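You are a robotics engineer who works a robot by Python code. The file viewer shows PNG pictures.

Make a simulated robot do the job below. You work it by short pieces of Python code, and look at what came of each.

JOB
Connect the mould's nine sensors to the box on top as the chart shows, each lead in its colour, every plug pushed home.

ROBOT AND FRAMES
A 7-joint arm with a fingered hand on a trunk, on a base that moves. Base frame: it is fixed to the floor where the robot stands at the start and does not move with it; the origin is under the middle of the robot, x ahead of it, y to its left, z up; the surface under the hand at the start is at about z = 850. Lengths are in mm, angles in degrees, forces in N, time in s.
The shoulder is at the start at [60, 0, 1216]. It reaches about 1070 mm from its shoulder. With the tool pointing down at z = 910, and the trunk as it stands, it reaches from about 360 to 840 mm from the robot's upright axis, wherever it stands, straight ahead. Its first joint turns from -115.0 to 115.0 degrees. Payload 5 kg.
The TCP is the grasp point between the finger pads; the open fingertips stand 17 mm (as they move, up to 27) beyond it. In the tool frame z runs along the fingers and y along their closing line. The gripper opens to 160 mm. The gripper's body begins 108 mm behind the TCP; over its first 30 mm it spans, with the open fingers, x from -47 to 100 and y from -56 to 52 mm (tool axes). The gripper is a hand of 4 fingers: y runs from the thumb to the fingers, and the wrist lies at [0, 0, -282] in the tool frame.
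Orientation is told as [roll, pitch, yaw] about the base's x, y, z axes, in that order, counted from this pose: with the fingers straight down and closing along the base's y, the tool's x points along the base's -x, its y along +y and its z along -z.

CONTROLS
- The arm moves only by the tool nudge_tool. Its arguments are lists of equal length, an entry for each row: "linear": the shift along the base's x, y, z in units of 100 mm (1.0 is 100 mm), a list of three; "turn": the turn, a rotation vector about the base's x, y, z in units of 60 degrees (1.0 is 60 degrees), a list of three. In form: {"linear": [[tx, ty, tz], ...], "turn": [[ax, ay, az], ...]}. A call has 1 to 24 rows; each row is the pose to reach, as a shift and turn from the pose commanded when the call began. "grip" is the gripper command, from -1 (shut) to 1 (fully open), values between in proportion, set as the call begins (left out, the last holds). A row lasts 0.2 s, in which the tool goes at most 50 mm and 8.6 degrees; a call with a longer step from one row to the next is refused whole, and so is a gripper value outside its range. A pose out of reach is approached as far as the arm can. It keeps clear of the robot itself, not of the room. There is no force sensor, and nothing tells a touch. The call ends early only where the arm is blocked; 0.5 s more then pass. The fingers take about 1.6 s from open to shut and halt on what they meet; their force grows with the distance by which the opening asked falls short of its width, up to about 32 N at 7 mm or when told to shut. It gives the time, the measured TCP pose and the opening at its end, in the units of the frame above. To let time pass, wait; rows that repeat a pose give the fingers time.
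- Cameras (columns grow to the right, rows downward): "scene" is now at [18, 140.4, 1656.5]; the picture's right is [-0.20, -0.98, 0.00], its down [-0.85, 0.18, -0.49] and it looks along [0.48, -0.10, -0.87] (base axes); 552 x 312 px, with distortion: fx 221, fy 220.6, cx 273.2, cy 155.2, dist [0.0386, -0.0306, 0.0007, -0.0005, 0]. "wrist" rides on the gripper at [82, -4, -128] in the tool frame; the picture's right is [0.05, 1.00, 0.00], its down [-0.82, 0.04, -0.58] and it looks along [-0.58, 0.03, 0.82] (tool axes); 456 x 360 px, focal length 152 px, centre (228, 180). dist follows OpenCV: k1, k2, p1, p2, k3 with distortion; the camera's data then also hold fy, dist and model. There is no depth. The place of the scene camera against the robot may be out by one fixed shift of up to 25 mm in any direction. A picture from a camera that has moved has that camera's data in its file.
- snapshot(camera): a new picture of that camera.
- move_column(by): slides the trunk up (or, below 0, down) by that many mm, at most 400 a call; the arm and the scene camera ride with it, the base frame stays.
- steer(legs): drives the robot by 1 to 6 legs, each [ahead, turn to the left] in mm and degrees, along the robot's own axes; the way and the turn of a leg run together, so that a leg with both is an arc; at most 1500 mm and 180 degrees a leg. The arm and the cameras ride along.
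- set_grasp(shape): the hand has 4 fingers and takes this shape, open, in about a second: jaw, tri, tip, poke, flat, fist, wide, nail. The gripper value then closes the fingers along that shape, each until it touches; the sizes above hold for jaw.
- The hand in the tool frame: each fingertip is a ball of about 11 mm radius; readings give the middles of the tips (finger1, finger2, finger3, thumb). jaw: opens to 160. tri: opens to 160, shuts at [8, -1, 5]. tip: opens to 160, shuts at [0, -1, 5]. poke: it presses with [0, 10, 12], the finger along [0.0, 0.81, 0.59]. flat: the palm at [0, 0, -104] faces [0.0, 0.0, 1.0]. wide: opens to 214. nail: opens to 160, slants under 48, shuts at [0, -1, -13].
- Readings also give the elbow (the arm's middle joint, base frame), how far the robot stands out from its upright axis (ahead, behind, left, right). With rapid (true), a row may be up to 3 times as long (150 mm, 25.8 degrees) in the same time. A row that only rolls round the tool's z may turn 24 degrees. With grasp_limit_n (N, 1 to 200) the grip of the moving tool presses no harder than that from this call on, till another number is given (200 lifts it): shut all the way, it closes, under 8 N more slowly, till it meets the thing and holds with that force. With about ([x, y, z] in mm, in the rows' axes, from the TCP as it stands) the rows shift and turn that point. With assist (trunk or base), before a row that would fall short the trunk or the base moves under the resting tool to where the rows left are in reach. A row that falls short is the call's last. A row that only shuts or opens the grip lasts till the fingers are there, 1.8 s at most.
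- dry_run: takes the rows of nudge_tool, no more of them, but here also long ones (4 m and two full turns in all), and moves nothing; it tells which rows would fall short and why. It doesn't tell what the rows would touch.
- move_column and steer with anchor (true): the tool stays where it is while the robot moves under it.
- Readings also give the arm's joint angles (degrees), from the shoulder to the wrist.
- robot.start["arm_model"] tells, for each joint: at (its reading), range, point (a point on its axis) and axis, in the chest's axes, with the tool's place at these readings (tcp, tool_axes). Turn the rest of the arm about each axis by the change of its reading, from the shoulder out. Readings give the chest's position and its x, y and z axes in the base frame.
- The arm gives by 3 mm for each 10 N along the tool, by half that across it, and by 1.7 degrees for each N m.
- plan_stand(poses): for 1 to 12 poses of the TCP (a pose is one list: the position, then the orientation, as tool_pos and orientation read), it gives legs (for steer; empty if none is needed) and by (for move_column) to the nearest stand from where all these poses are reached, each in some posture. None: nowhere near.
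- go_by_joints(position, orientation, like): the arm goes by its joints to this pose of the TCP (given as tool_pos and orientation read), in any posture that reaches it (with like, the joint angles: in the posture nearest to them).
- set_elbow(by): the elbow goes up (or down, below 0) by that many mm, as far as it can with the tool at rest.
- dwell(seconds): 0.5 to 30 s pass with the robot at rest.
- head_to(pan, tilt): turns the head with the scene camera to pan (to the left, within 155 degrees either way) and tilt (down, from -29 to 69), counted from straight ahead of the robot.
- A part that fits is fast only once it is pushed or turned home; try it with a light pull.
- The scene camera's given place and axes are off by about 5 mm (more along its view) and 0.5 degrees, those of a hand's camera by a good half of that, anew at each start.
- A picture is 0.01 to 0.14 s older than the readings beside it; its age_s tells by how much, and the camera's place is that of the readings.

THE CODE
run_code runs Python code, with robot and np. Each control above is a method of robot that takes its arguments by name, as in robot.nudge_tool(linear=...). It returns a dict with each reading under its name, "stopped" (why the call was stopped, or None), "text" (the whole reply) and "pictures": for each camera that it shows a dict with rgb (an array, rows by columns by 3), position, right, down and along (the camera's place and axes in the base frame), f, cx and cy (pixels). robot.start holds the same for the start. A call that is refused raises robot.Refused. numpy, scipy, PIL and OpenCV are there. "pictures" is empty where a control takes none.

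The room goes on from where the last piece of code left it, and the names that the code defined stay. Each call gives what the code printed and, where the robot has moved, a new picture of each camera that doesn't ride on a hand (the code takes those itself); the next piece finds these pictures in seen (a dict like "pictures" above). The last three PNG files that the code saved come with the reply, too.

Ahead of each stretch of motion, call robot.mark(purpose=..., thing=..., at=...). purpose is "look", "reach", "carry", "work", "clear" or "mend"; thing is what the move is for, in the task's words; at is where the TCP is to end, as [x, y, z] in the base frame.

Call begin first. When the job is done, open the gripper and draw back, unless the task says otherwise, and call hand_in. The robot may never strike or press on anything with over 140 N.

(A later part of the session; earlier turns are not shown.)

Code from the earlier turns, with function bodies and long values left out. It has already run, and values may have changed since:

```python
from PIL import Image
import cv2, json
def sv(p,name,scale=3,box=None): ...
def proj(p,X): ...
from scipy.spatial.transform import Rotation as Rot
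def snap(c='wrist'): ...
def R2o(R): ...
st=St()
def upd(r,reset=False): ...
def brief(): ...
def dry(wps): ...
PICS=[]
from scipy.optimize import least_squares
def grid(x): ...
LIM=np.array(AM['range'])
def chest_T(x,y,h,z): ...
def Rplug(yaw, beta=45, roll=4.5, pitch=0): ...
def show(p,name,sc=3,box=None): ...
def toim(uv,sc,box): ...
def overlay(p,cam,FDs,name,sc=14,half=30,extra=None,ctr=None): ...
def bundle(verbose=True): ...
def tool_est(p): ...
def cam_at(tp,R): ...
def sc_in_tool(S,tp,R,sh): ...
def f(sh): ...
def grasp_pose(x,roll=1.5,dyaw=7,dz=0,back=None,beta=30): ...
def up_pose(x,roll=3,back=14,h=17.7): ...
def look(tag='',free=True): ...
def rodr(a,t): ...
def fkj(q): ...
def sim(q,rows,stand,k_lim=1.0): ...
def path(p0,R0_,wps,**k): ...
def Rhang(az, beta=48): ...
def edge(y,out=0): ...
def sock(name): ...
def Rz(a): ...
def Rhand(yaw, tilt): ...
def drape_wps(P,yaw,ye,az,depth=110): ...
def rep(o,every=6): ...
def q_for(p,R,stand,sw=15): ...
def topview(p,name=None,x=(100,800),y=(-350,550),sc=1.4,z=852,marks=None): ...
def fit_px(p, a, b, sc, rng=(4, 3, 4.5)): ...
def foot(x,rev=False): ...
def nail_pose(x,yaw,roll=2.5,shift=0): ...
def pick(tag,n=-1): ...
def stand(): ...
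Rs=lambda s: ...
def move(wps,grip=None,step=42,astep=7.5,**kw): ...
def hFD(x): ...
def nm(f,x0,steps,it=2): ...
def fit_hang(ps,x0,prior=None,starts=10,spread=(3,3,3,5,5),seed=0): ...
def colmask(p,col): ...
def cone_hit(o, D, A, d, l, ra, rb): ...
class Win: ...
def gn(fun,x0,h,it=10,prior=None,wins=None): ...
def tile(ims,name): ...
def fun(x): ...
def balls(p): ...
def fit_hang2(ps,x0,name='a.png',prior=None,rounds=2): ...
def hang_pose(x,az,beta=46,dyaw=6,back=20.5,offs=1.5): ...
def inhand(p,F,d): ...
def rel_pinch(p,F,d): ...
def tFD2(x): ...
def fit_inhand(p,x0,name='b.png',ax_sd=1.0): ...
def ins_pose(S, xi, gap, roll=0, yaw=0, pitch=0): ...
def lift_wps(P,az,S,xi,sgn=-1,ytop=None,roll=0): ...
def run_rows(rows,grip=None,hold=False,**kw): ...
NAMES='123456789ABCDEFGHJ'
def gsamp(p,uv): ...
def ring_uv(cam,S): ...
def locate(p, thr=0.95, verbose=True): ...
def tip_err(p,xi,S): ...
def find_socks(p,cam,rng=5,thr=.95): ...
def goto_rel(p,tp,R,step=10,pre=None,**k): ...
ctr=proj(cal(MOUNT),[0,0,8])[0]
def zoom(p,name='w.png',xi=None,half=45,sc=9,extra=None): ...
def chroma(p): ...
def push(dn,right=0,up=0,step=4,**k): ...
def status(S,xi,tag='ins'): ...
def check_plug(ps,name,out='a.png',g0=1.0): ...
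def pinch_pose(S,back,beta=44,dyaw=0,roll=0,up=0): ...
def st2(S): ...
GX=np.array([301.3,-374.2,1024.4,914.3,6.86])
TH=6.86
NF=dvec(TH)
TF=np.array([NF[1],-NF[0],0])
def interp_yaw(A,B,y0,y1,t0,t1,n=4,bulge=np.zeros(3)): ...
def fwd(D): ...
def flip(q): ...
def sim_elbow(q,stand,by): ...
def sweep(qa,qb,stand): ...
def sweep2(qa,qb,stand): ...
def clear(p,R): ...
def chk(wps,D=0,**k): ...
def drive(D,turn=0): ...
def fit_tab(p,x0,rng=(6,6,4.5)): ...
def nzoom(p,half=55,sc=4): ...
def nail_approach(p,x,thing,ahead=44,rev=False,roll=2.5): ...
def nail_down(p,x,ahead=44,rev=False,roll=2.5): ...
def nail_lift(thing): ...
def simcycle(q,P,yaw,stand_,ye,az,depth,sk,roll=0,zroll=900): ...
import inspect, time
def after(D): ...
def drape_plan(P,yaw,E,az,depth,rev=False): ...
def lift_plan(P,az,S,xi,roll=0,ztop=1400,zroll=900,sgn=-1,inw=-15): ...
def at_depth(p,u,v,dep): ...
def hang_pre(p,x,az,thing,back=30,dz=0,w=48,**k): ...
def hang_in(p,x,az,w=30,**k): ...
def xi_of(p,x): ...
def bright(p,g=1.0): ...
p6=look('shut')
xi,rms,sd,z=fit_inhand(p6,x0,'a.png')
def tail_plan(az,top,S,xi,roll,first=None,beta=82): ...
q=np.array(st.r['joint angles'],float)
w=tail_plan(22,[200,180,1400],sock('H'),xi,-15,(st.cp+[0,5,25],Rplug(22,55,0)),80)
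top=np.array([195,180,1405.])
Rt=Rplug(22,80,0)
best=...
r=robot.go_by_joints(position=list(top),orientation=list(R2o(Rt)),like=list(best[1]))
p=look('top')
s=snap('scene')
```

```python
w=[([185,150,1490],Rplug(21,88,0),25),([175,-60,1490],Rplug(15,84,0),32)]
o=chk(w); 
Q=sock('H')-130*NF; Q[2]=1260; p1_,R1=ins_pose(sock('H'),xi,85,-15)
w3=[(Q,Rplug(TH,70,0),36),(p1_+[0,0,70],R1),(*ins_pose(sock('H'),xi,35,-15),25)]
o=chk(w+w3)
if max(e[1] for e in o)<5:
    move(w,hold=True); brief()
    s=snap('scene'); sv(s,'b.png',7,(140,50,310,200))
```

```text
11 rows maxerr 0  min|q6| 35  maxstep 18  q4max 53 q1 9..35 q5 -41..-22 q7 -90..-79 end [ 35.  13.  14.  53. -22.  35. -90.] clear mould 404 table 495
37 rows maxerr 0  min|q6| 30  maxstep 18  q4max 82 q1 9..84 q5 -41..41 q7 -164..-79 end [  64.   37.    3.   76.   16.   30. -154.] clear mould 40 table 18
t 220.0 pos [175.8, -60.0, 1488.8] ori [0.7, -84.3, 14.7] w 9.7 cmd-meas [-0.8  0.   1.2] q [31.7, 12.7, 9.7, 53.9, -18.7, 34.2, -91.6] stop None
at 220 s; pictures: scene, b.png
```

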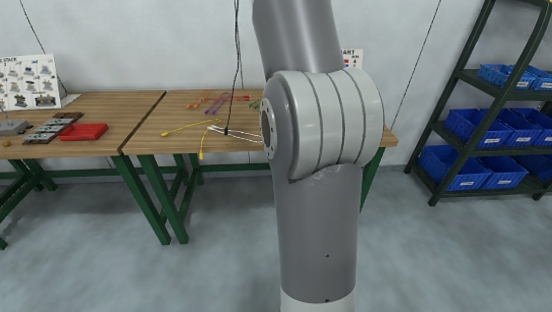

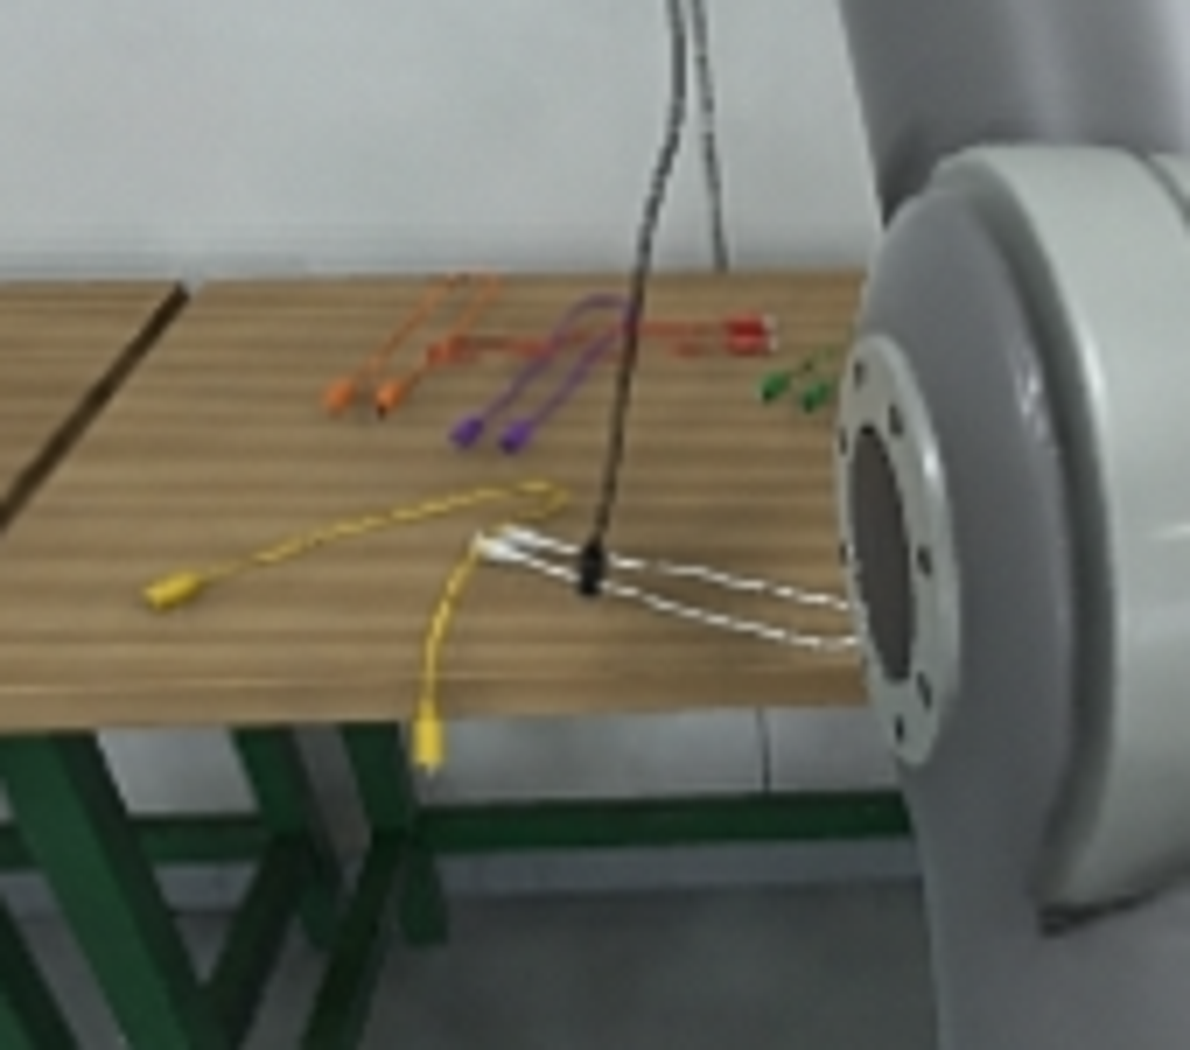

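```python
S=sock('H'); RL=-15
xt,rms,sd,z=fit_inhand(pick('top'),xi,'c.png'); print('top fit',xt,rms,z[:5])
Q0=np.r_[edge(-230,45),1420]; Q=S-128*NF-25*TF; Q[2]=1220
w3=[(Q0,Rplug(10,78,0),36),(Q,Rplug(TH,66,0),32),(p1_+[0,0,70]-8*TF,R1,30),(*ins_pose(S,xi,35,RL),22)]
o=chk(w3)
move(w3,hold=True); brief()
p=status(S,xi,'preH'); show(p,'a.png',2.5); zoom(p,'b.png',xi)
```

```text
top fit [-2.76 -0.03  4.49 42.04  3.64] 4.651617922114258 [ 1.27 -1.12  0.94 -1.55 -2.2 ]
29 rows maxerr 0  min|q6| 31  maxstep 6  q4max 83 q1 36..72 q5 -14..42 q7 -165..-95 end [  60.   37.   -4.   77.   24.   31. -160.] clear mould 40 table 18
t 229.4 pos [258.7, -501.0, 916.6] ori [-19.7, -40.3, 25.9] w 9.6 cmd-meas [-1.33 -0.32  0.33] q [59.7, 37.3, -3.4, 76.2, 22.8, 30.9, -158.5] stop None
socks 8A corr [ 0.37  0.54  0.38 -0.06 -0.02 -0.05] sd [0.82 0.25 0.42] rms px 0.01
{'gap': 32.6, 'tip_right': -1.22, 'tip_up': 0.15, 'yaw': -0.1, 'pitch': 0.1} cmd-ep n,t,z [-2.4  1.3 -0.1] w 9.6 [[30.2, 93.5, 3.8], [0.0, 13.6, 6.2], [-29.2, 94.7, 4.9], [-0.1, -17.1, 3.1]] dR [-0.06 -0.06 -0.07]
at 230 s; pictures: scene, c.png, a.png, b.png
```

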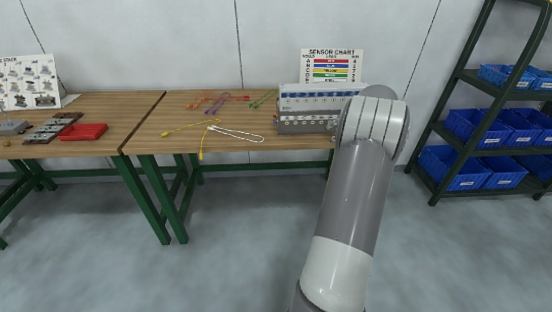

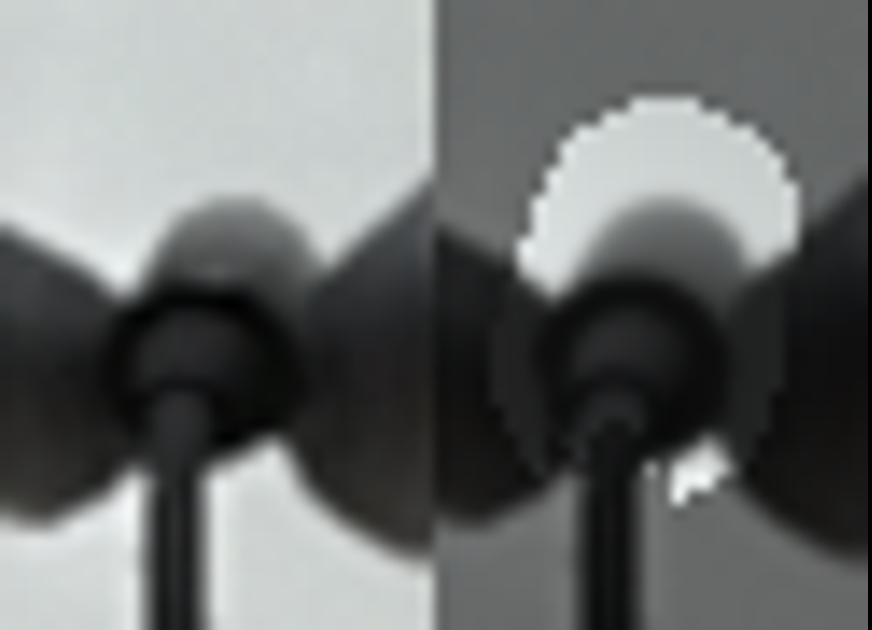

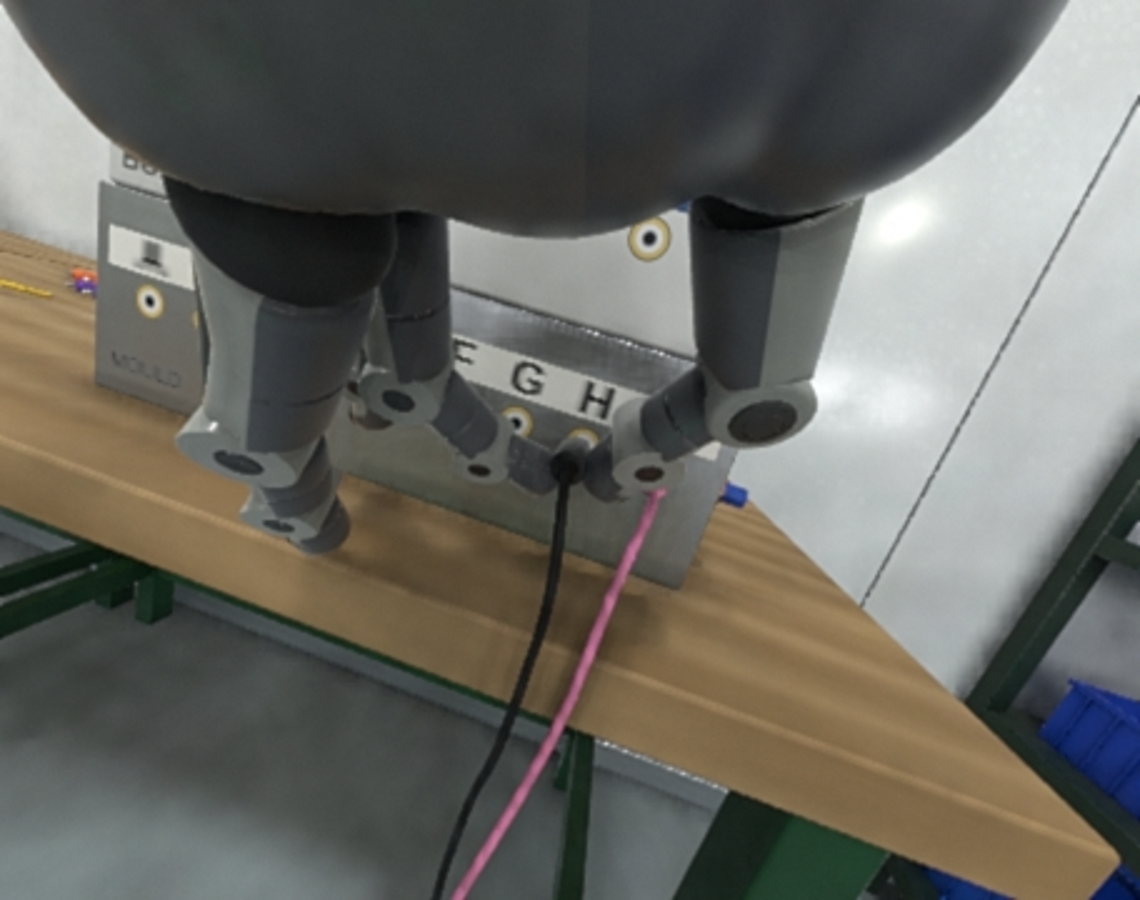

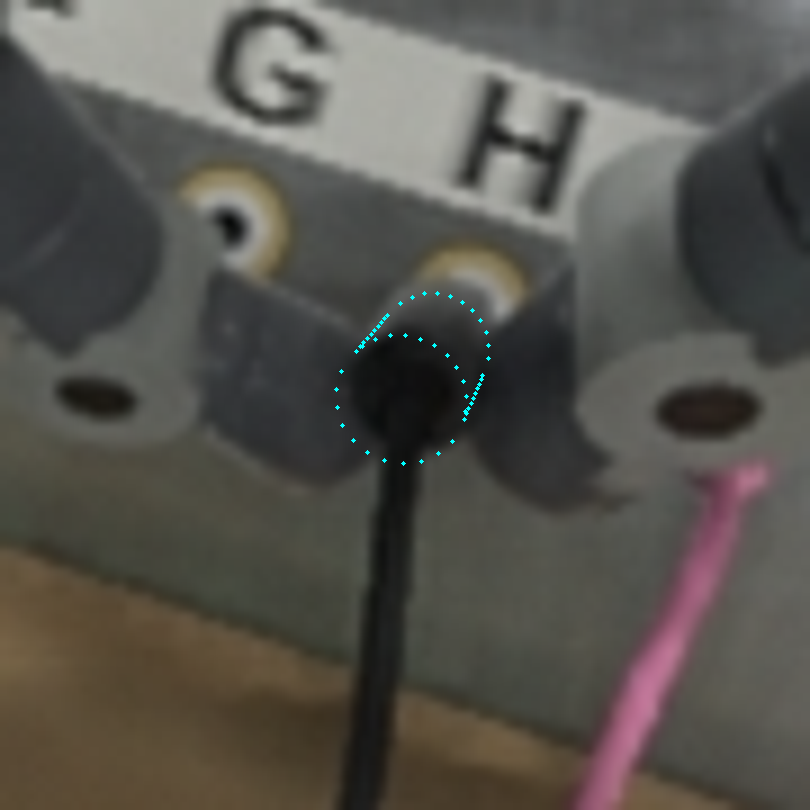

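```python
tile([zoom(bright(p6,1.7),None,xi,half=14,sc=16),zoom(pick('top'),None,xi,half=14,sc=16),zoom(pick('top'),None,xt,half=14,sc=16),zoom(bright(p,1.6),None,xi,half=14,sc=16)],'a.png')
tile([zoom(bright(p6,1.7),None,None,half=14,sc=16),zoom(pick('top'),None,None,half=14,sc=16),zoom(bright(pick('up'),1.6),None,None,half=14,sc=16),zoom(bright(p,1.6),None,None,half=14,sc=16)],'b.png')
```

```text
at 230 s; pictures: a.png, b.png
```

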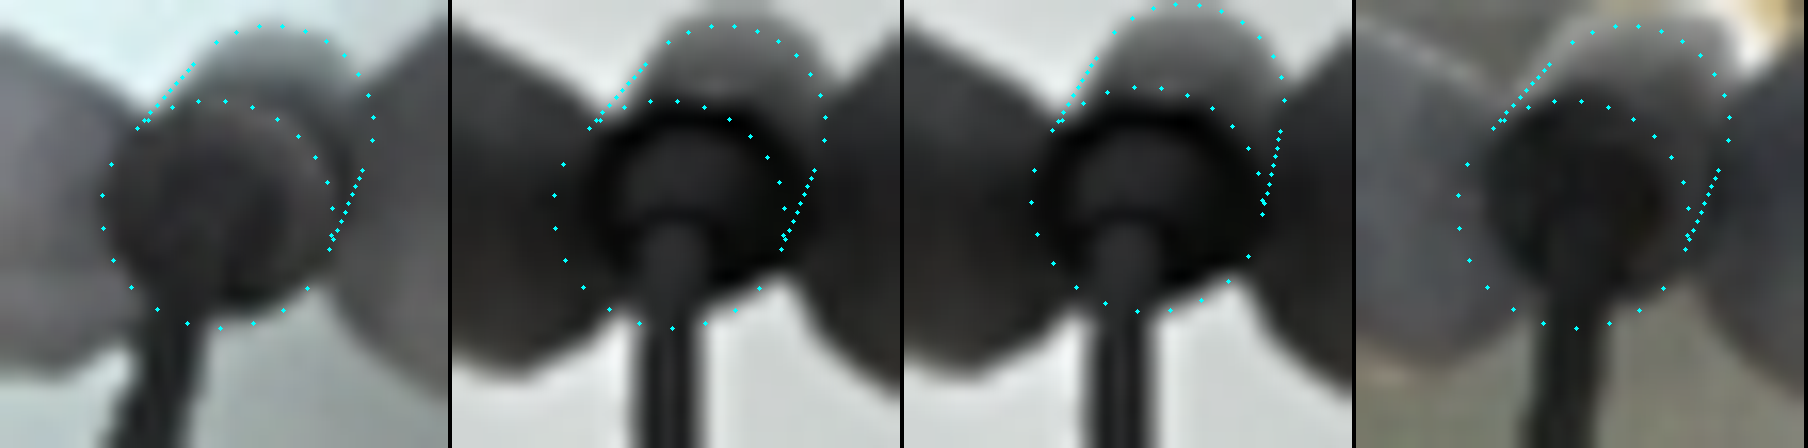

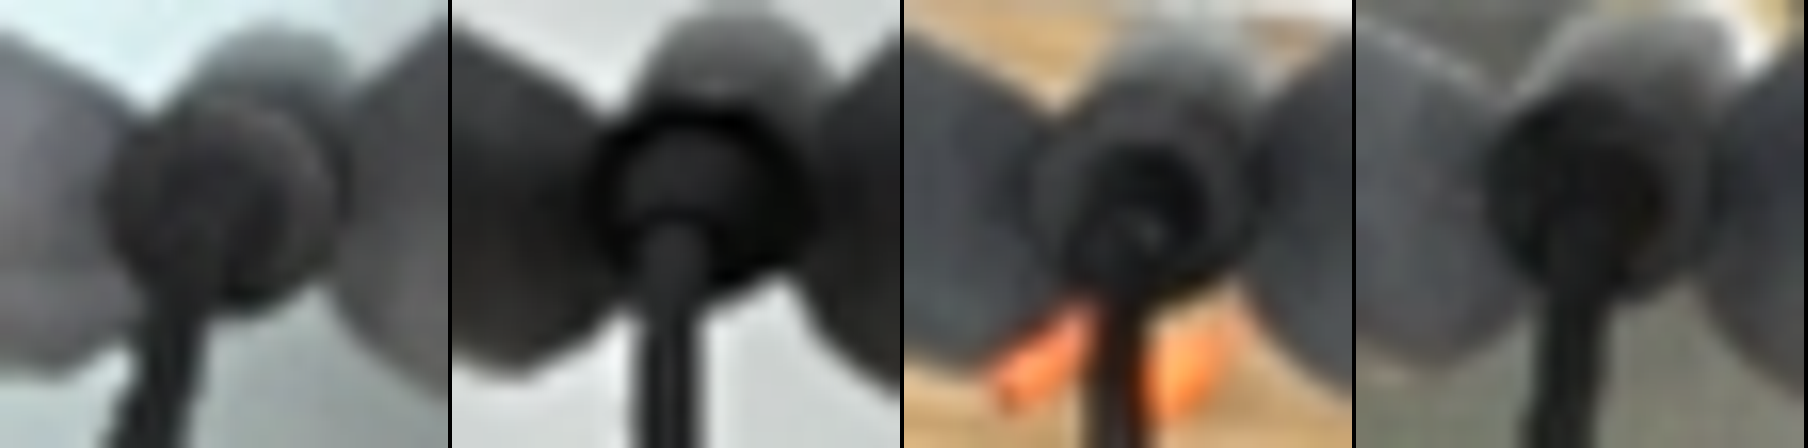

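```python
xi=np.array([-2.3,-0.03,4.05,42.8,4.2])
def ringpts(names_,r=(9.5,),n=16):
    return np.array([sock(k)+rr*(np.cos(a)*TF+np.sin(a)*np.array([0,0,1.])) for k in names_ for rr in r for a in np.linspace(0,2*np.pi,n,endpoint=False)])
def aim(p,xi,names_,name=None,half=34,sc=12,g=1.3):
    im=zoom(bright(p,g),None,xi,half=half,sc=sc); c=ctr; box=(int(455-c[0])-half,int(359-c[1])-half); box=box+(box[0]+2*half,box[1]+2*half)
    for a in toim(proj(p['cam'],np.r_[ringpts(names_),[sock(k) for k in names_]]),sc,box): cv2.circle(im,(int(round(a[0])),int(round(a[1]))),2,(255,0,0),-1)
    if name: Image.fromarray(im).save(name)
    return im
print(tip_err(p,xi,S)); i0=aim(p,xi,'GH')
robot.mark(purpose='work',thing='black lead',at=list(ins_pose(S,xi,0,RL)[0]))
goto_rel(p,*ins_pose(S,xi,15.5,RL),step=7)
p=status(S,xi); tile([i0,aim(p,xi,'GH')],'a.png')
```

```text
{'gap': np.float64(32.0), 'tip_right': np.float64(-1.31), 'tip_up': np.float64(1.56), 'yaw': np.float64(1.7), 'pitch': np.float64(0.4)}
socks AB corr [ 0.04  0.22 -0.27 -0.02  0.   -0.04] sd [0.97 1.15 0.77] rms px 0.02
{'gap': 16.3, 'tip_right': 1.5, 'tip_up': -0.01, 'yaw': 0.3, 'pitch': -0.2} cmd-ep n,t,z [-1.6 -0.4 -0.2] w 9.6 [[30.2, 93.5, 3.8], [0.0, 13.6, 6.2], [-29.2, 94.7, 4.9], [-0.1, -17.1, 3.1]] dR [0.03 0.14 0.22]
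at 231 s; pictures: scene, a.png
```

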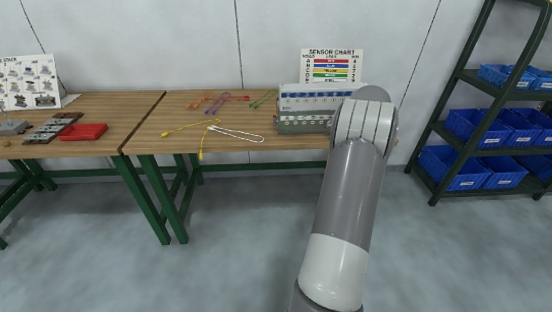

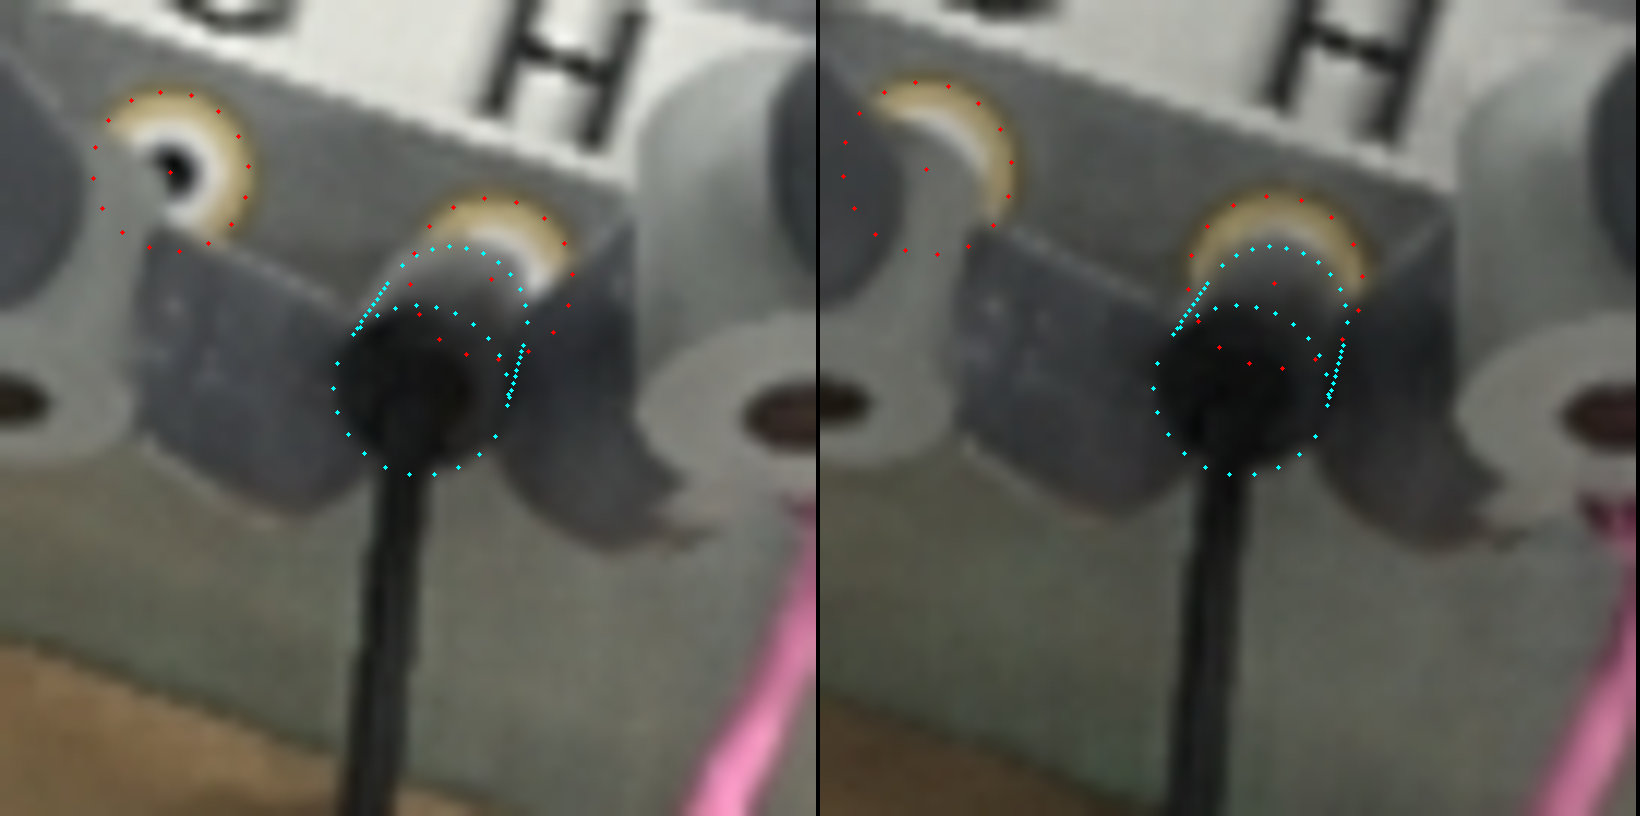

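```python
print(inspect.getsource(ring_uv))
import scipy.ndimage as ndi
tp_=pick('top'); g=tp_['rgb'].astype(float).mean(2)
M0=g<165; lab,n=ndi.label(M0); big=np.argmax(np.bincount(lab.ravel())[1:])+1; M0=lab==big
M0=ndi.binary_fill_holes(ndi.binary_closing(np.pad(M0,5,mode='edge'),iterations=2))[5:-5,5:-5]
HM=ndi.distance_transform_edt(~M0)
def csamp(p,uv):
    if 'cs' not in p: p['cs']=[ndi.spline_filter(p['rgb'][...,c].astype(float),3) for c in range(3)]
    return np.stack([ndi.map_coordinates(c,[uv[:,1],uv[:,0]],order=3,prefilter=False,mode='nearest') for c in p['cs']],1)
gx,gy=np.meshgrid(np.arange(-13,13.1,.65),np.arange(-13,13.1,.65)); m=np.hypot(gx,gy)<=13; GXY=np.c_[gx[m],gy[m]]; GRR=np.hypot(*GXY.T)
def ruv(cam,S): return proj(cam,S+GXY[:,:1]*TF+GXY[:,1:]*np.array([0,0,1.]))
rb=np.arange(0,13.6,.5); PROF={0:[],1:[]}
for q in PICS:
    for i,(uv0,sc_) in q.get('socks',{}).items():
        Si=grid([*GX,40])[i]; dist=np.linalg.norm(Si-q['cam']['position'])
        uv=ruv(q['cam'],Si); uv=uv+uv0-proj(q['cam'],Si)[0]
        if sc_<.96 or dist>270 or uv.min()<2 or uv[:,1].max()>357 or ndi.map_coordinates(HM,[uv[:,1],uv[:,0]],order=1).min()<1.5: continue
        v=csamp(q,uv); pr=np.array([v[abs(GRR-r)<.5].mean(0) for r in rb]); PROF[i//9].append(pr/pr.max())
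print(len(PROF[0]),len(PROF[1]))
TP={k:np.median(PROF[k],0) for k in PROF}; print(np.c_[rb,TP[0],TP[1]].round(2))
Image.fromarray(np.rot90((M0*255).astype(np.uint8),2)).save('a.png')
```

```text
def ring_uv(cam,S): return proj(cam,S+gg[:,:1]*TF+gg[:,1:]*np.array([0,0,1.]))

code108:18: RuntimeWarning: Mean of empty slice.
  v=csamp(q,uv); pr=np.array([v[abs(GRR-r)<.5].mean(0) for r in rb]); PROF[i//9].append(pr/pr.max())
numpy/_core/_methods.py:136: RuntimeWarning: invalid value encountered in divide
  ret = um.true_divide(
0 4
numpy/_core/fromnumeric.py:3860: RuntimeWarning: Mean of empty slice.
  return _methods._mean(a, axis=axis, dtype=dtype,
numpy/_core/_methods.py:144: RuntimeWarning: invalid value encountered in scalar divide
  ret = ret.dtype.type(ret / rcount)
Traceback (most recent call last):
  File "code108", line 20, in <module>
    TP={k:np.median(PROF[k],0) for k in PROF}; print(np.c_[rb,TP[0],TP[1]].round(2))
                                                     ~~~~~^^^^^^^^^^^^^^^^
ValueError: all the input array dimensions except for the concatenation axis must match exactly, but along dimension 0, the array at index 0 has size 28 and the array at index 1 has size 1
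at 231 s; pictures: none, as the robot has not moved
```

```python
rb=np.arange(0,12.6,.5); PROF={0:[],1:[]}
for q in PICS:
    for i,(uv0,sc_) in q.get('socks',{}).items():
        Si=grid([*GX,40])[i]; dist=np.linalg.norm(Si-q['cam']['position'])
        uv=ruv(q['cam'],Si); uv=uv+uv0-proj(q['cam'],Si)[0]
        if sc_<.96 or dist>330 or uv.min()<2 or uv[:,1].max()>357: continue
        ok=ndi.map_coordinates(HM,[uv[:,1],uv[:,0]],order=1)>1.5
        if ok.mean()<.7 or not ok[GRR<2].all(): continue
        v=csamp(q,uv); pr=np.array([np.median(v[ok&(abs(GRR-r)<.5)],0) for r in rb]); PROF[i//9].append(pr/pr.max()); print(q['tag'],NAMES[i],int(dist),end='; ')
print(len(PROF[0]),len(PROF[1]))
TP={k:np.median(PROF[k],0) for k in PROF if PROF[k]}
for k in TP: print(k); print(np.c_[rb,TP[k]].round(2).T)
Image.fromarray(np.rot90((M0*255).astype(np.uint8),2)).save('a.png')
```

```text
ins C 320; ins C 319; ins C 318; ins C 317; ins C 317; checkJ D 322; checkJ F 274; checkJ G 256; checkJ H 244; rear C 317; rear C 316; rear C 315; checkJ2 D 323; checkJ2 F 274; checkJ2 G 256; checkJ2 H 244; ins B 316; 0 17
1
[[ 0.    0.5   1.    1.5   2.    2.5   3.    3.5   4.    4.5   5.    5.5   6.    6.5   7.    7.5   8.    8.5   9.    9.5  10.   10.5  11.   11.5
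  12.   12.5 ]
 [ 0.05  0.08  0.16  0.22  0.33  0.47  0.57  0.73  0.83  0.94  0.98  1.    1.    0.97  0.94  0.91  0.86  0.81  0.73  0.67  0.61  0.57  0.55  0.53
   0.52  0.52]
 [ 0.05  0.09  0.17  0.22  0.33  0.48  0.58  0.73  0.83  0.93  0.96  0.97  0.96  0.93  0.89  0.85  0.8   0.75  0.68  0.63  0.57  0.54  0.53  0.52
   0.51  0.52]
 [ 0.06  0.09  0.17  0.23  0.33  0.47  0.57  0.71  0.8   0.87  0.9   0.88  0.85  0.79  0.73  0.67  0.62  0.57  0.51  0.47  0.44  0.43  0.43  0.44
   0.45  0.46]]
at 231 s; pictures: a.png
```

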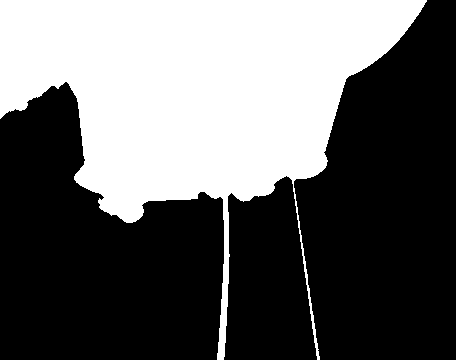

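```python
from scipy.special import ndtr
M0=g<168; M0=ndi.binary_opening(M0,iterations=2); lab,n=ndi.label(M0); M0=lab==(np.argmax(np.bincount(lab.ravel())[1:])+1)
lab,n=ndi.label(~M0); M0=M0|np.isin(lab,np.where(np.bincount(lab.ravel())<150)[0])
M0[:180,222:237]=True
HM=ndi.distance_transform_edt(~M0); Image.fromarray(np.rot90((M0*255).astype(np.uint8),2)).save('a.png')
RING=dict(R=np.array([2.9,6.5,10.]),s=.7,gam=1.0)
def plane_tz(cam,uv,S):
    D=cam['along']+np.outer((uv[:,0]-cam['cx'])/cam['f'],cam['right'])+np.outer((uv[:,1]-cam['cy'])/cam['f'],cam['down'])
    X=cam['position']+D*(((S-cam['position'])@NF)/(D@NF))[:,None]-S; return np.c_[X@TF,X[:,2]]
def ring_px(p,S,mask=True,rmax=12.3,marg=2.2):
    cam=p['cam']
    if (S-cam['position'])@cam['along']<40: return None
    uv=ruv(cam,S); lo=np.maximum(np.floor(uv.min(0)),0).astype(int); hi=np.minimum(np.ceil(uv.max(0)),[455,359]).astype(int)
    if (hi<=lo).any(): return None
    U,V=np.meshgrid(np.arange(lo[0],hi[0]+1),np.arange(lo[1],hi[1]+1)); P=np.c_[U.ravel(),V.ravel()]
    r=np.hypot(*plane_tz(cam,P,S).T); k=r<rmax; n0=k.sum()
    if mask: k&=HM[P[:,1],P[:,0]]>marg
    if k.sum()<max(30,.16*n0): return None
    return P[k],p['rgb'][P[k,1],P[k,0]].astype(float),k.sum()/n0
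def ring_res(cam,S,P,I,RG=None):
    RG=RG or RING; r=np.hypot(*plane_tz(cam,P,S).T)
    gr_=np.hypot(np.hypot(*plane_tz(cam,P+[.05,0],S).T)-r,np.hypot(*plane_tz(cam,P+[0,.05],S).T)-r)/.05
    sg=RG['s']*gr_+1e-3; c=[ndtr((R-r-sg*sg/(2*R))/sg) for R in RG['R']]; A=np.c_[c[0],c[1]-c[0],c[2]-c[1],1-c[2]]
    Y=(I/255)**RG['gam']; co=np.linalg.solve(A.T@A+1e-2*np.eye(4),A.T@Y)
    return (np.maximum(A@co,1e-4)**(1/RG['gam'])*255-I),co**1
cal_set=[(pick('checkJ2'),'H'),(pick('checkJ2'),'G'),(pick('checkJ'),'H'),(pick('preH'),'G'),(pick('preH'),'8')]
for gam in (1.0,2.2):
    D=[(q,sock(k),*ring_px(q,sock(k),mask=q['tag']=='preH')[:2]) for q,k in cal_set]
    def f(z): return np.concatenate([ring_res(q['cam'],S_+z[4+2*i]*TF+[0,0,z[5+2*i]],P,I,dict(R=z[:3],s=z[3],gam=gam))[0].ravel() for i,(q,S_,P,I) in enumerate(D)])
    s_=least_squares(f,np.r_[2.9,6.5,10,.7,np.zeros(2*len(D))],loss='soft_l1',f_scale=6,diff_step=None,x_scale=1); print(gam,s_.x.round(2),np.std(s_.fun),[np.std(ring_res(q['cam'],S_+s_.x[4+2*i]*TF+[0,0,s_.x[5+2*i]],P,I,dict(R=s_.x[:3],s=s_.x[3],gam=gam))[0]).round(1) for i,(q,S_,P,I) in enumerate(D)])
```

```text
1.0 [ 3.08  8.   10.5   1.09  0.22 -1.42  0.25 -1.34  0.22 -1.47  0.03 -0.04 -0.04 -0.06] 6.7502375299502315 [np.float64(5.7), np.float64(4.0), np.float64(6.0), np.float64(6.8), np.float64(8.9)]
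2.2 [ 3.93  7.33 10.99  1.16  0.21 -1.36  0.3  -1.31  0.17 -1.46  0.07  0.14 -0.04 -0.06] 7.982020911014342 [np.float64(6.8), np.float64(5.7), np.float64(7.1), np.float64(7.6), np.float64(10.3)]
at 231 s; pictures: a.png
```

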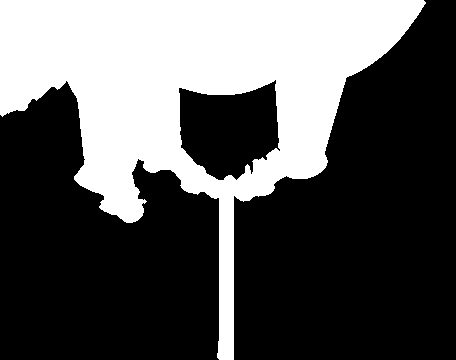

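```python
ims=[]
for q,k in cal_set:
    c=proj(q['cam'],sock(k))[0]; ims.append(overlay(q,q['cam'],[],None,sc=13,half=13,ctr=c,extra=np.r_[ringpts(k,(10.5,),8),[sock(k)]]))
    print(q['tag'],k,c,q['socks'].get('123456789ABCDEFGHJ'.index(k)))
tile(ims,'a.png')
```

```text
checkJ2 H [251.85 129.52] (array([251.71, 128.61]), np.float64(0.9932706447937785))
checkJ2 G [277.06 132.31] (array([276.87, 131.5 ]), np.float64(0.9925153741561296))
checkJ H [252.29 128.84] (array([252.15, 127.93]), np.float64(0.992612071992609))
preH G [249.32 190.12] None
preH 8 [195.71 264.01] (array([195.7, 264. ]), np.float64(0.9857988662863569))
at 231 s; pictures: a.png
```

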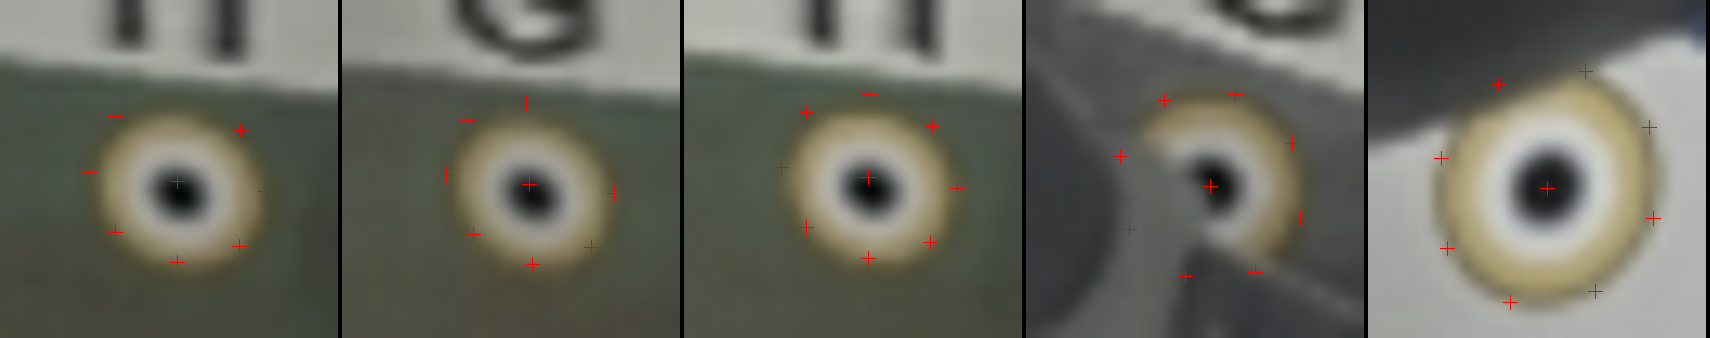

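```python
QS=[q for q in PICS if len(q.get('socks',{}))>=2]
for q in PICS[:36]+PICS[53:]:
    if 'socks' not in q and 'tp' in q:
        try:
            tp0,R0_=tool_est(q); so=find_socks(q,cam_at(tp0,R0_))
            if len(so)>=3: q['socks']=so; QS.append(q)
        except Exception as e: pass
print([(q['tag'],''.join(NAMES[i] for i in q['socks'])) for q in QS])
G0=grid([*GX,40]); TE=[tool_est(q) for q in QS]
def Gof(z):
    G=G0.copy(); k=np.r_[np.arange(9),np.arange(9)]-4.
    G[:9]+=z[0]*NF+z[1]*TF+[0,0,z[2]]; G[9:]+=z[3]*NF+z[4]*TF+[0,0,z[5]]
    return G+np.outer(k,z[6]*NF+z[7]*TF+[0,0,z[8]])
def f(z):
    G=Gof(z); r=[z[:9]/np.array([5,5,5,5,5,5,.3,.1,.1])]
    for j,(q,(tp0,R0_)) in enumerate(zip(QS,TE)):
        x=z[9+6*j:15+6*j]; ids=list(q['socks']); uv=np.array([q['socks'][i][0] for i in ids])
        r+=[x[:3]/.8,x[3:]/.15,(proj(cam_at(tp0+x[:3],Rot.from_rotvec(np.radians(x[3:])).as_matrix()@R0_),G[ids])-uv).ravel()/.12]
    return np.concatenate(r)
z0=np.zeros(9+6*len(QS)); s_=least_squares(f,z0,loss='soft_l1',max_nfev=30); print(s_.x[:9].round(2),np.sqrt(np.diag(np.linalg.inv(s_.jac.T@s_.jac)))[:9].round(2),np.std(s_.fun))
print(s_.x[9:].reshape(-1,6).round(2))
```

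```text
[('edge', '15678ABF'), ('preJ', '1279AEF'), ('nearJ', '123ABFG'), ('ins', '123ABFG'), ('ins', '23ABFG'), ('ins', '23ABCFG'), ('ins', '23ABCFG'), ('ins', '23ABCFG'), ('ins', '23ABCFG'), ('ins', '23ABCFG'), ('released', '23ABF'), ('checkJ', '1289ABCDEFGH'), ('rear0', '23BEF'), ('rear', '23ABFG'), ('rear', '23BCFG'), ('rear', '23BCFG'), ('rear', '23BCFG'), ('checkJ2', '1289ABCDEFGH'), ('preH', '8A'), ('ins', 'AB'), ('look', '123456789ABCDEFGHJ')]
[-0.47  0.34 -0.16 -0.57  0.39 -0.03  0.02 -0.04 -0.01] [0.37 0.3  0.23 0.37 0.3  0.23 0.03 0.06 0.02] 0.2461828142748528
[[-0.04  0.11 -0.18 -0.02 -0.12  0.09]
 [ 0.43  0.28 -0.12 -0.02  0.01  0.01]
 [ 0.08 -0.88 -0.23 -0.02  0.02 -0.01]
 [ 0.11 -1.16 -0.25 -0.01 -0.01 -0.03]
 [ 0.27  0.04  0.25  0.02  0.03 -0.02]
 [-0.23  0.18 -0.07 -0.02  0.04 -0.04]
 [ 0.03 -0.38 -0.38 -0.    0.   -0.01]
 [-0.13 -0.01  0.07  0.02 -0.04 -0.02]
 [ 0.23  0.11 -0.29 -0.02  0.05  0.02]
 [ 0.28  0.92 -0.16  0.03  0.06 -0.02]
 [-0.24  0.26  0.26  0.06 -0.05 -0.02]
 [-0.13  0.36  0.52  0.01 -0.01  0.  ]
 [ 0.24  0.06  0.48  0.    0.03  0.  ]
 [ 0.36 -0.28  0.15  0.02  0.03 -0.01]
 [-0.27 -0.37  0.49  0.04  0.03  0.07]
 [-0.14  0.3  -0.27  0.   -0.01  0.02]
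 [-0.26 -0.12 -0.41 -0.02 -0.06  0.03]
 [-0.45 -0.08 -0.38  0.   -0.01 -0.01]
 [ 0.12  0.32  0.23 -0.04 -0.02 -0.04]
 [-0.1   0.1  -0.27 -0.04  0.   -0.01]
 [-0.12 -0.18  1.04 -0.05  0.03 -0.01]]
at 231 s; pictures: none, as the robot has not moved
```

```python
Mr=np.rot90(M0,2).astype(np.uint8).copy()
for poly in ([(698,545),(733,518),(736,490),(750,477),(773,478),(838,438),(828,255),(1035,240),(982,500),(900,538),(825,565),(735,602),(700,580)],[(538,255),(543,440),(562,455),(597,495),(617,500),(620,520),(668,545),(650,595),(548,570),(520,505),(430,510),(400,300)]):
    cv2.fillPoly(Mr,[np.round(np.array(poly)/3-.5).astype(np.int32)],1)
cv2.circle(Mr,(228,181),7,1,-1)
M0=np.rot90(Mr,2).astype(bool); HM=ndi.distance_transform_edt(~M0)
RING=dict(R=np.array([3.08,7.6,10.5]),s=1.0,gam=1.0)
FILLED={'J'}
ALLN='123456789ABCDEFGHJ'
def locate2(p,near=None,mask=True,verbose=True,skip=(),rad=130):
    # refine the hand pose with whole and half-hidden rings
    if 'socks' not in p: locate(p,verbose=False)
    tp0,R0_=tool_est(p); x=np.r_[p['ep']-tp0,np.degrees(Rot.from_matrix(p['eR']@R0_.T).as_rotvec())]
    def pose(x): return tp0+x[:3],Rot.from_rotvec(np.radians(x[3:])).as_matrix()@R0_
    obs=[]
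    for i,k in enumerate(ALLN):
        if k in FILLED or k in skip: continue
        S_=sock(k); d=ring_px(p,S_,mask=mask)
        if d is None or (near and np.linalg.norm(S_-sock(near))>rad and i not in p['socks']): continue
        P,I,fr=d; s=least_squares(lambda z:np.r_[ring_res(p['cam'],S_+z[0]*TF+[0,0,z[1]],P,I)[0].ravel(),z*3],[0,0],loss='soft_l1',f_scale=6)
        res,co=ring_res(p['cam'],S_+s.x[0]*TF+[0,0,s.x[1]],P,I); rms=res.std()
        yel=(co[2,0]-co[2,2])/max(co[2,0],.05)
        if rms>.33*I.std() or yel<.22 or np.linalg.norm(s.x)>3.5: continue
        C=np.linalg.inv(s.jac.T@s.jac)*rms**2*25+np.eye(2)*(.12 if fr>.8 else .25)**2
        obs.append((k,proj(p['cam'],S_+s.x[0]*TF+[0,0,s.x[1]]),np.linalg.cholesky(np.linalg.inv(C)).T,s.x,np.sqrt(np.diag(C)),fr))
    def f(x):
        cam=cam_at(*pose(x)); return np.concatenate([x[:3]/.8,x[3:]/.15]+[o[2]@plane_tz(cam,o[1],sock(o[0]))[0] for o in obs])
    s=least_squares(f,x,loss='soft_l1'); p['ep'],p['eR']=pose(s.x); p['cam']=cam_at(p['ep'],p['eR'])
    sd=np.sqrt(np.diag(np.linalg.inv(s.jac.T@s.jac)))
    if verbose: print('rings',' '.join('%s(%.1f,%.1f|%.1f)'%(o[0],*plane_tz(p['cam'],o[1],sock(o[0]))[0],o[5]) for o in obs),'corr',s.x[:3].round(2),'sd',sd[:3].round(2))
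def status(S,xi,tag='ins',p=None):
    p=p or look(tag); near=min(ALLN,key=lambda k:np.linalg.norm(sock(k)-S)); locate2(p,near); e=tip_err(p,xi,S); lag=p['cp']-p['ep']
    print({k:float(v) for k,v in e.items()},'lag n,t,z',np.round([lag@NF,lag@TF,lag[2]],1),'w',st.r['width'],p['tips'][1],p['tips'][3],'dR',np.degrees(Rot.from_matrix(p['eR']@p['cR'].T).as_rotvec()).round(2)); return p
pa=status(S,xi,p=pick('preH')); p=status(S,xi,p=p); tile([aim(pa,xi,'GH'),aim(p,xi,'GH')],'a.png')
```

```text
rings 8(0.0,-0.0|0.8) A(-0.0,0.0|1.0) G(-0.0,0.3|0.4) H(0.2,-1.5|0.2) corr [0.38 0.47 0.43] sd [0.54 0.19 0.3 ]
{'gap': 32.0, 'tip_right': -1.25, 'tip_up': 1.6, 'yaw': 1.7, 'pitch': 0.4} lag n,t,z [-2.4  1.2 -0.2] w 9.6 [0.0, 13.6, 6.2] [-0.1, -17.1, 3.1] dR [-0.07 -0.07 -0.06]
rings A(-0.0,0.0|1.0) B(0.0,-0.0|1.0) H(-0.0,1.1|0.2) corr [-0.11  0.11 -0.57] sd [0.54 0.42 0.54]
{'gap': 16.5, 'tip_right': 1.6, 'tip_up': -0.33, 'yaw': 0.3, 'pitch': -0.2} lag n,t,z [-1.5 -0.5  0.1] w 9.6 [0.0, 13.6, 6.2] [-0.1, -17.1, 3.1] dR [0.1  0.15 0.2 ]
at 231 s; pictures: a.png
```

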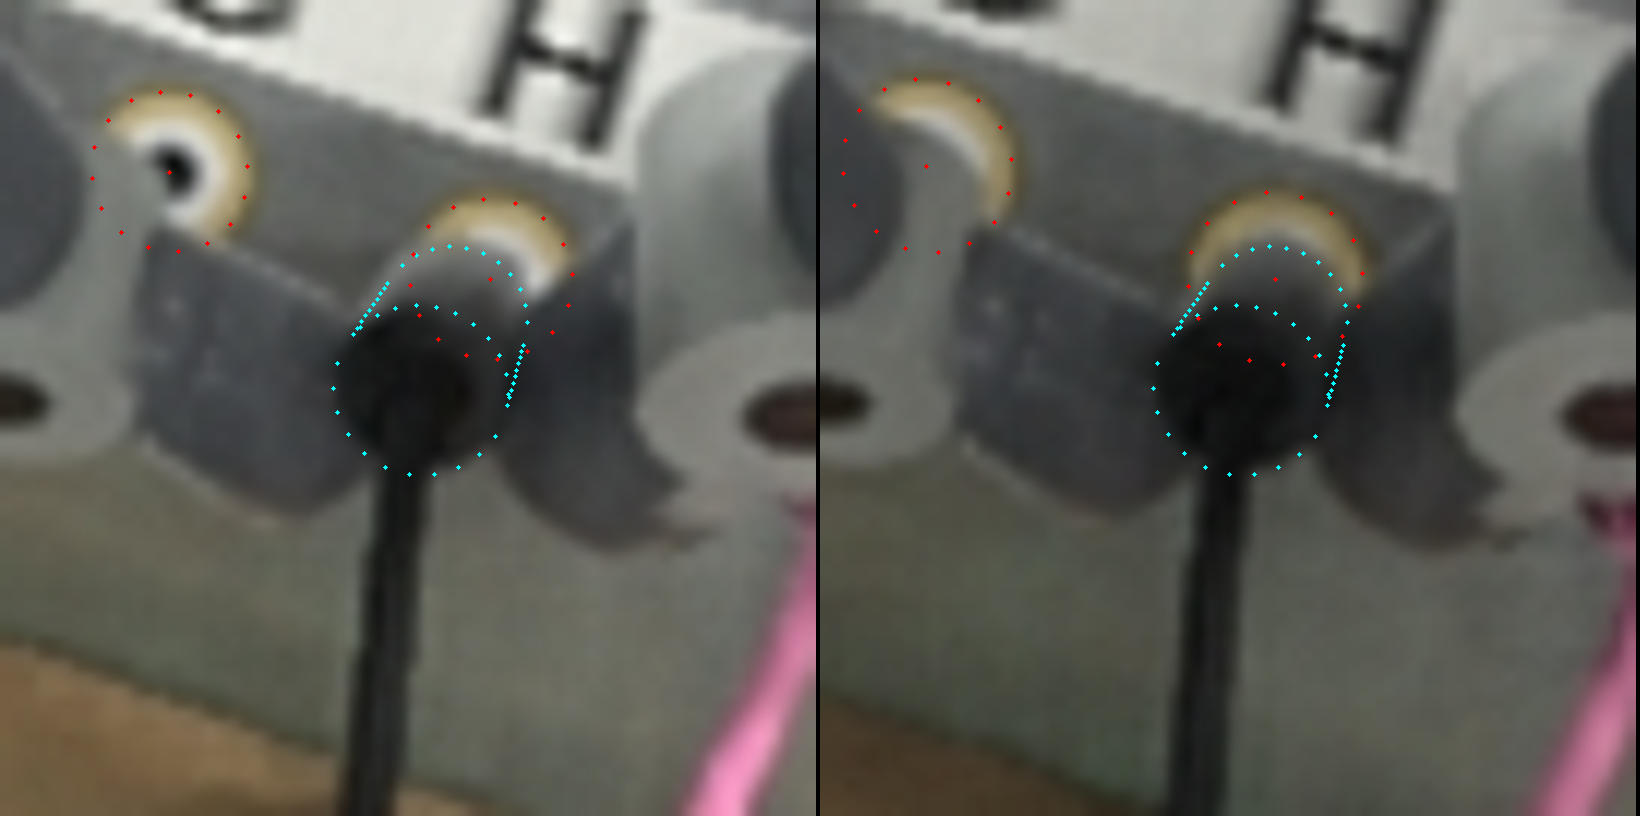

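```python
move([(st.cp+2*NF-1.4*TF+[0,0,.2],st.cR),(st.cp+10.5*NF-1.4*TF+[0,0,.2],st.cR)],step=3.5,hold=True)
p=status(S,xi); tile([aim(p,xi,'GH'),zoom(bright(p,1.3),None,None,half=68,sc=6)],'a.png')
```

```text
rings A(-0.0,0.0|0.9) B(0.0,-0.0|1.0) corr [-0.04  0.18  0.17] sd [0.57 0.66 0.51]
{'gap': 7.5, 'tip_right': -0.31, 'tip_up': -0.04, 'yaw': 0.3, 'pitch': -0.1} lag n,t,z [ 0.1 -0.   0. ] w 9.6 [0.0, 13.6, 6.2] [-0.1, -17.1, 3.1] dR [0.07 0.09 0.22]
at 235 s; pictures: scene, a.png
```

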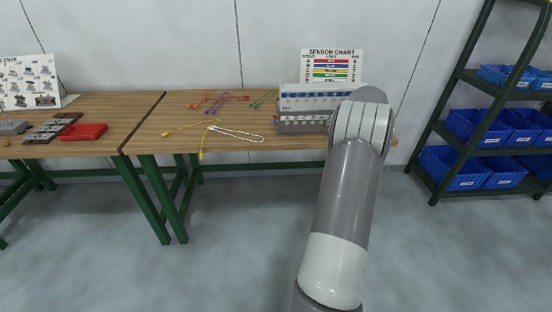

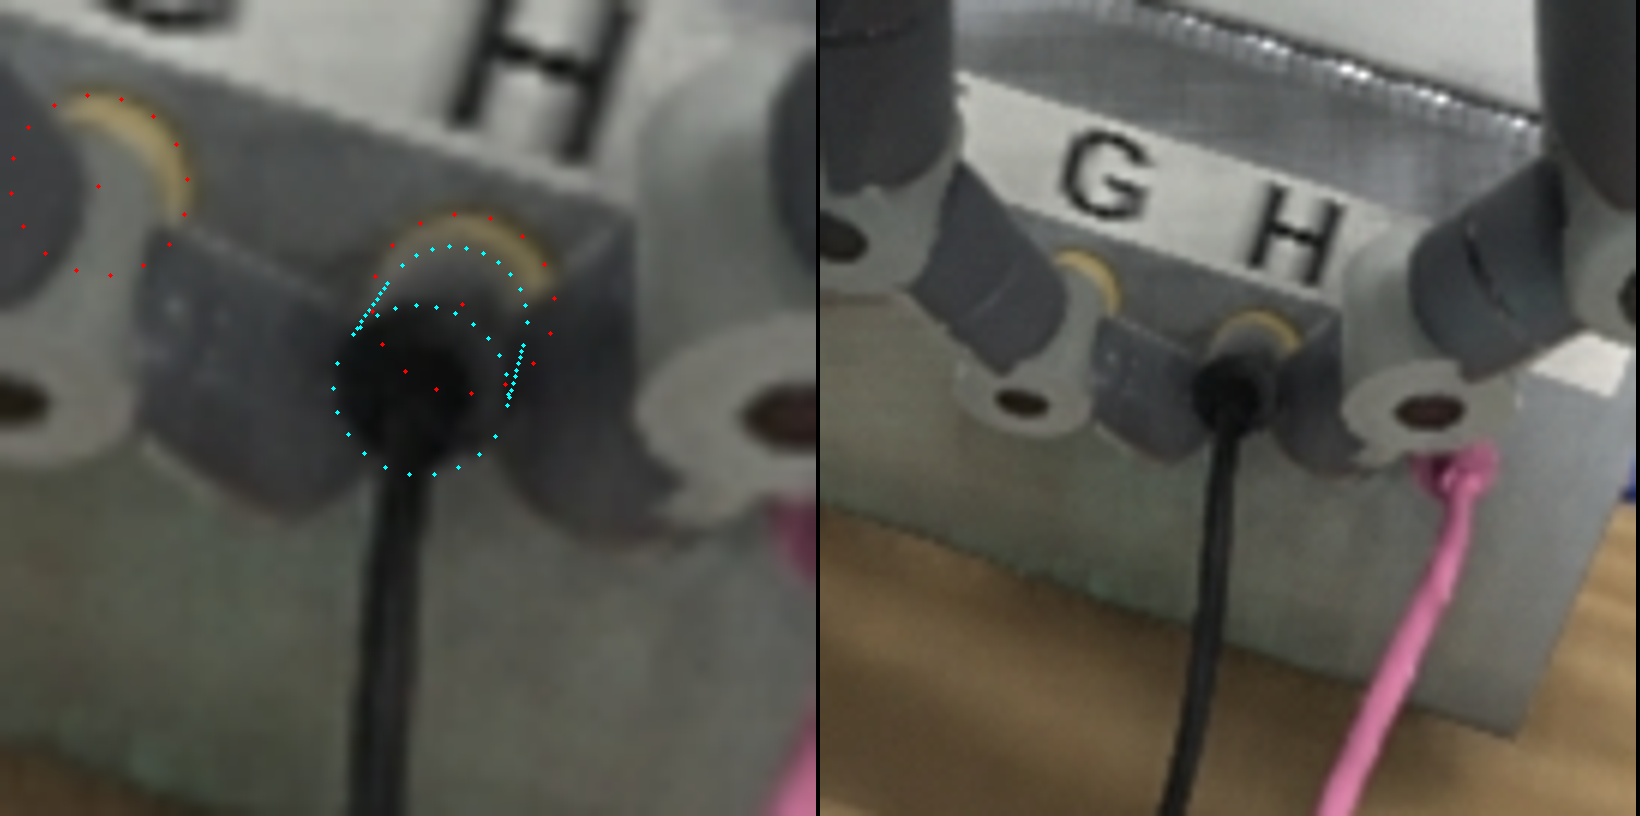

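```python
push(7,step=2.5)
p=status(S,xi); tile([aim(p,xi,'GH'),zoom(bright(p,1.3),None,None,half=68,sc=6)],'a.png')
```

```text
rings A(-0.1,-0.1|0.6) B(0.0,0.0|1.0) corr [ 0.29 -0.11 -0.24] sd [0.61 0.69 0.52]
{'gap': 1.2, 'tip_right': 0.1, 'tip_up': -1.39, 'yaw': 0.4, 'pitch': -0.3} lag n,t,z [ 0.7 -0.5  1.3] w 9.5 [0.5, 12.9, 6.6] [-0.1, -16.4, 2.5] dR [-0.05  0.28  0.34]
at 236 s; pictures: scene, a.png
```

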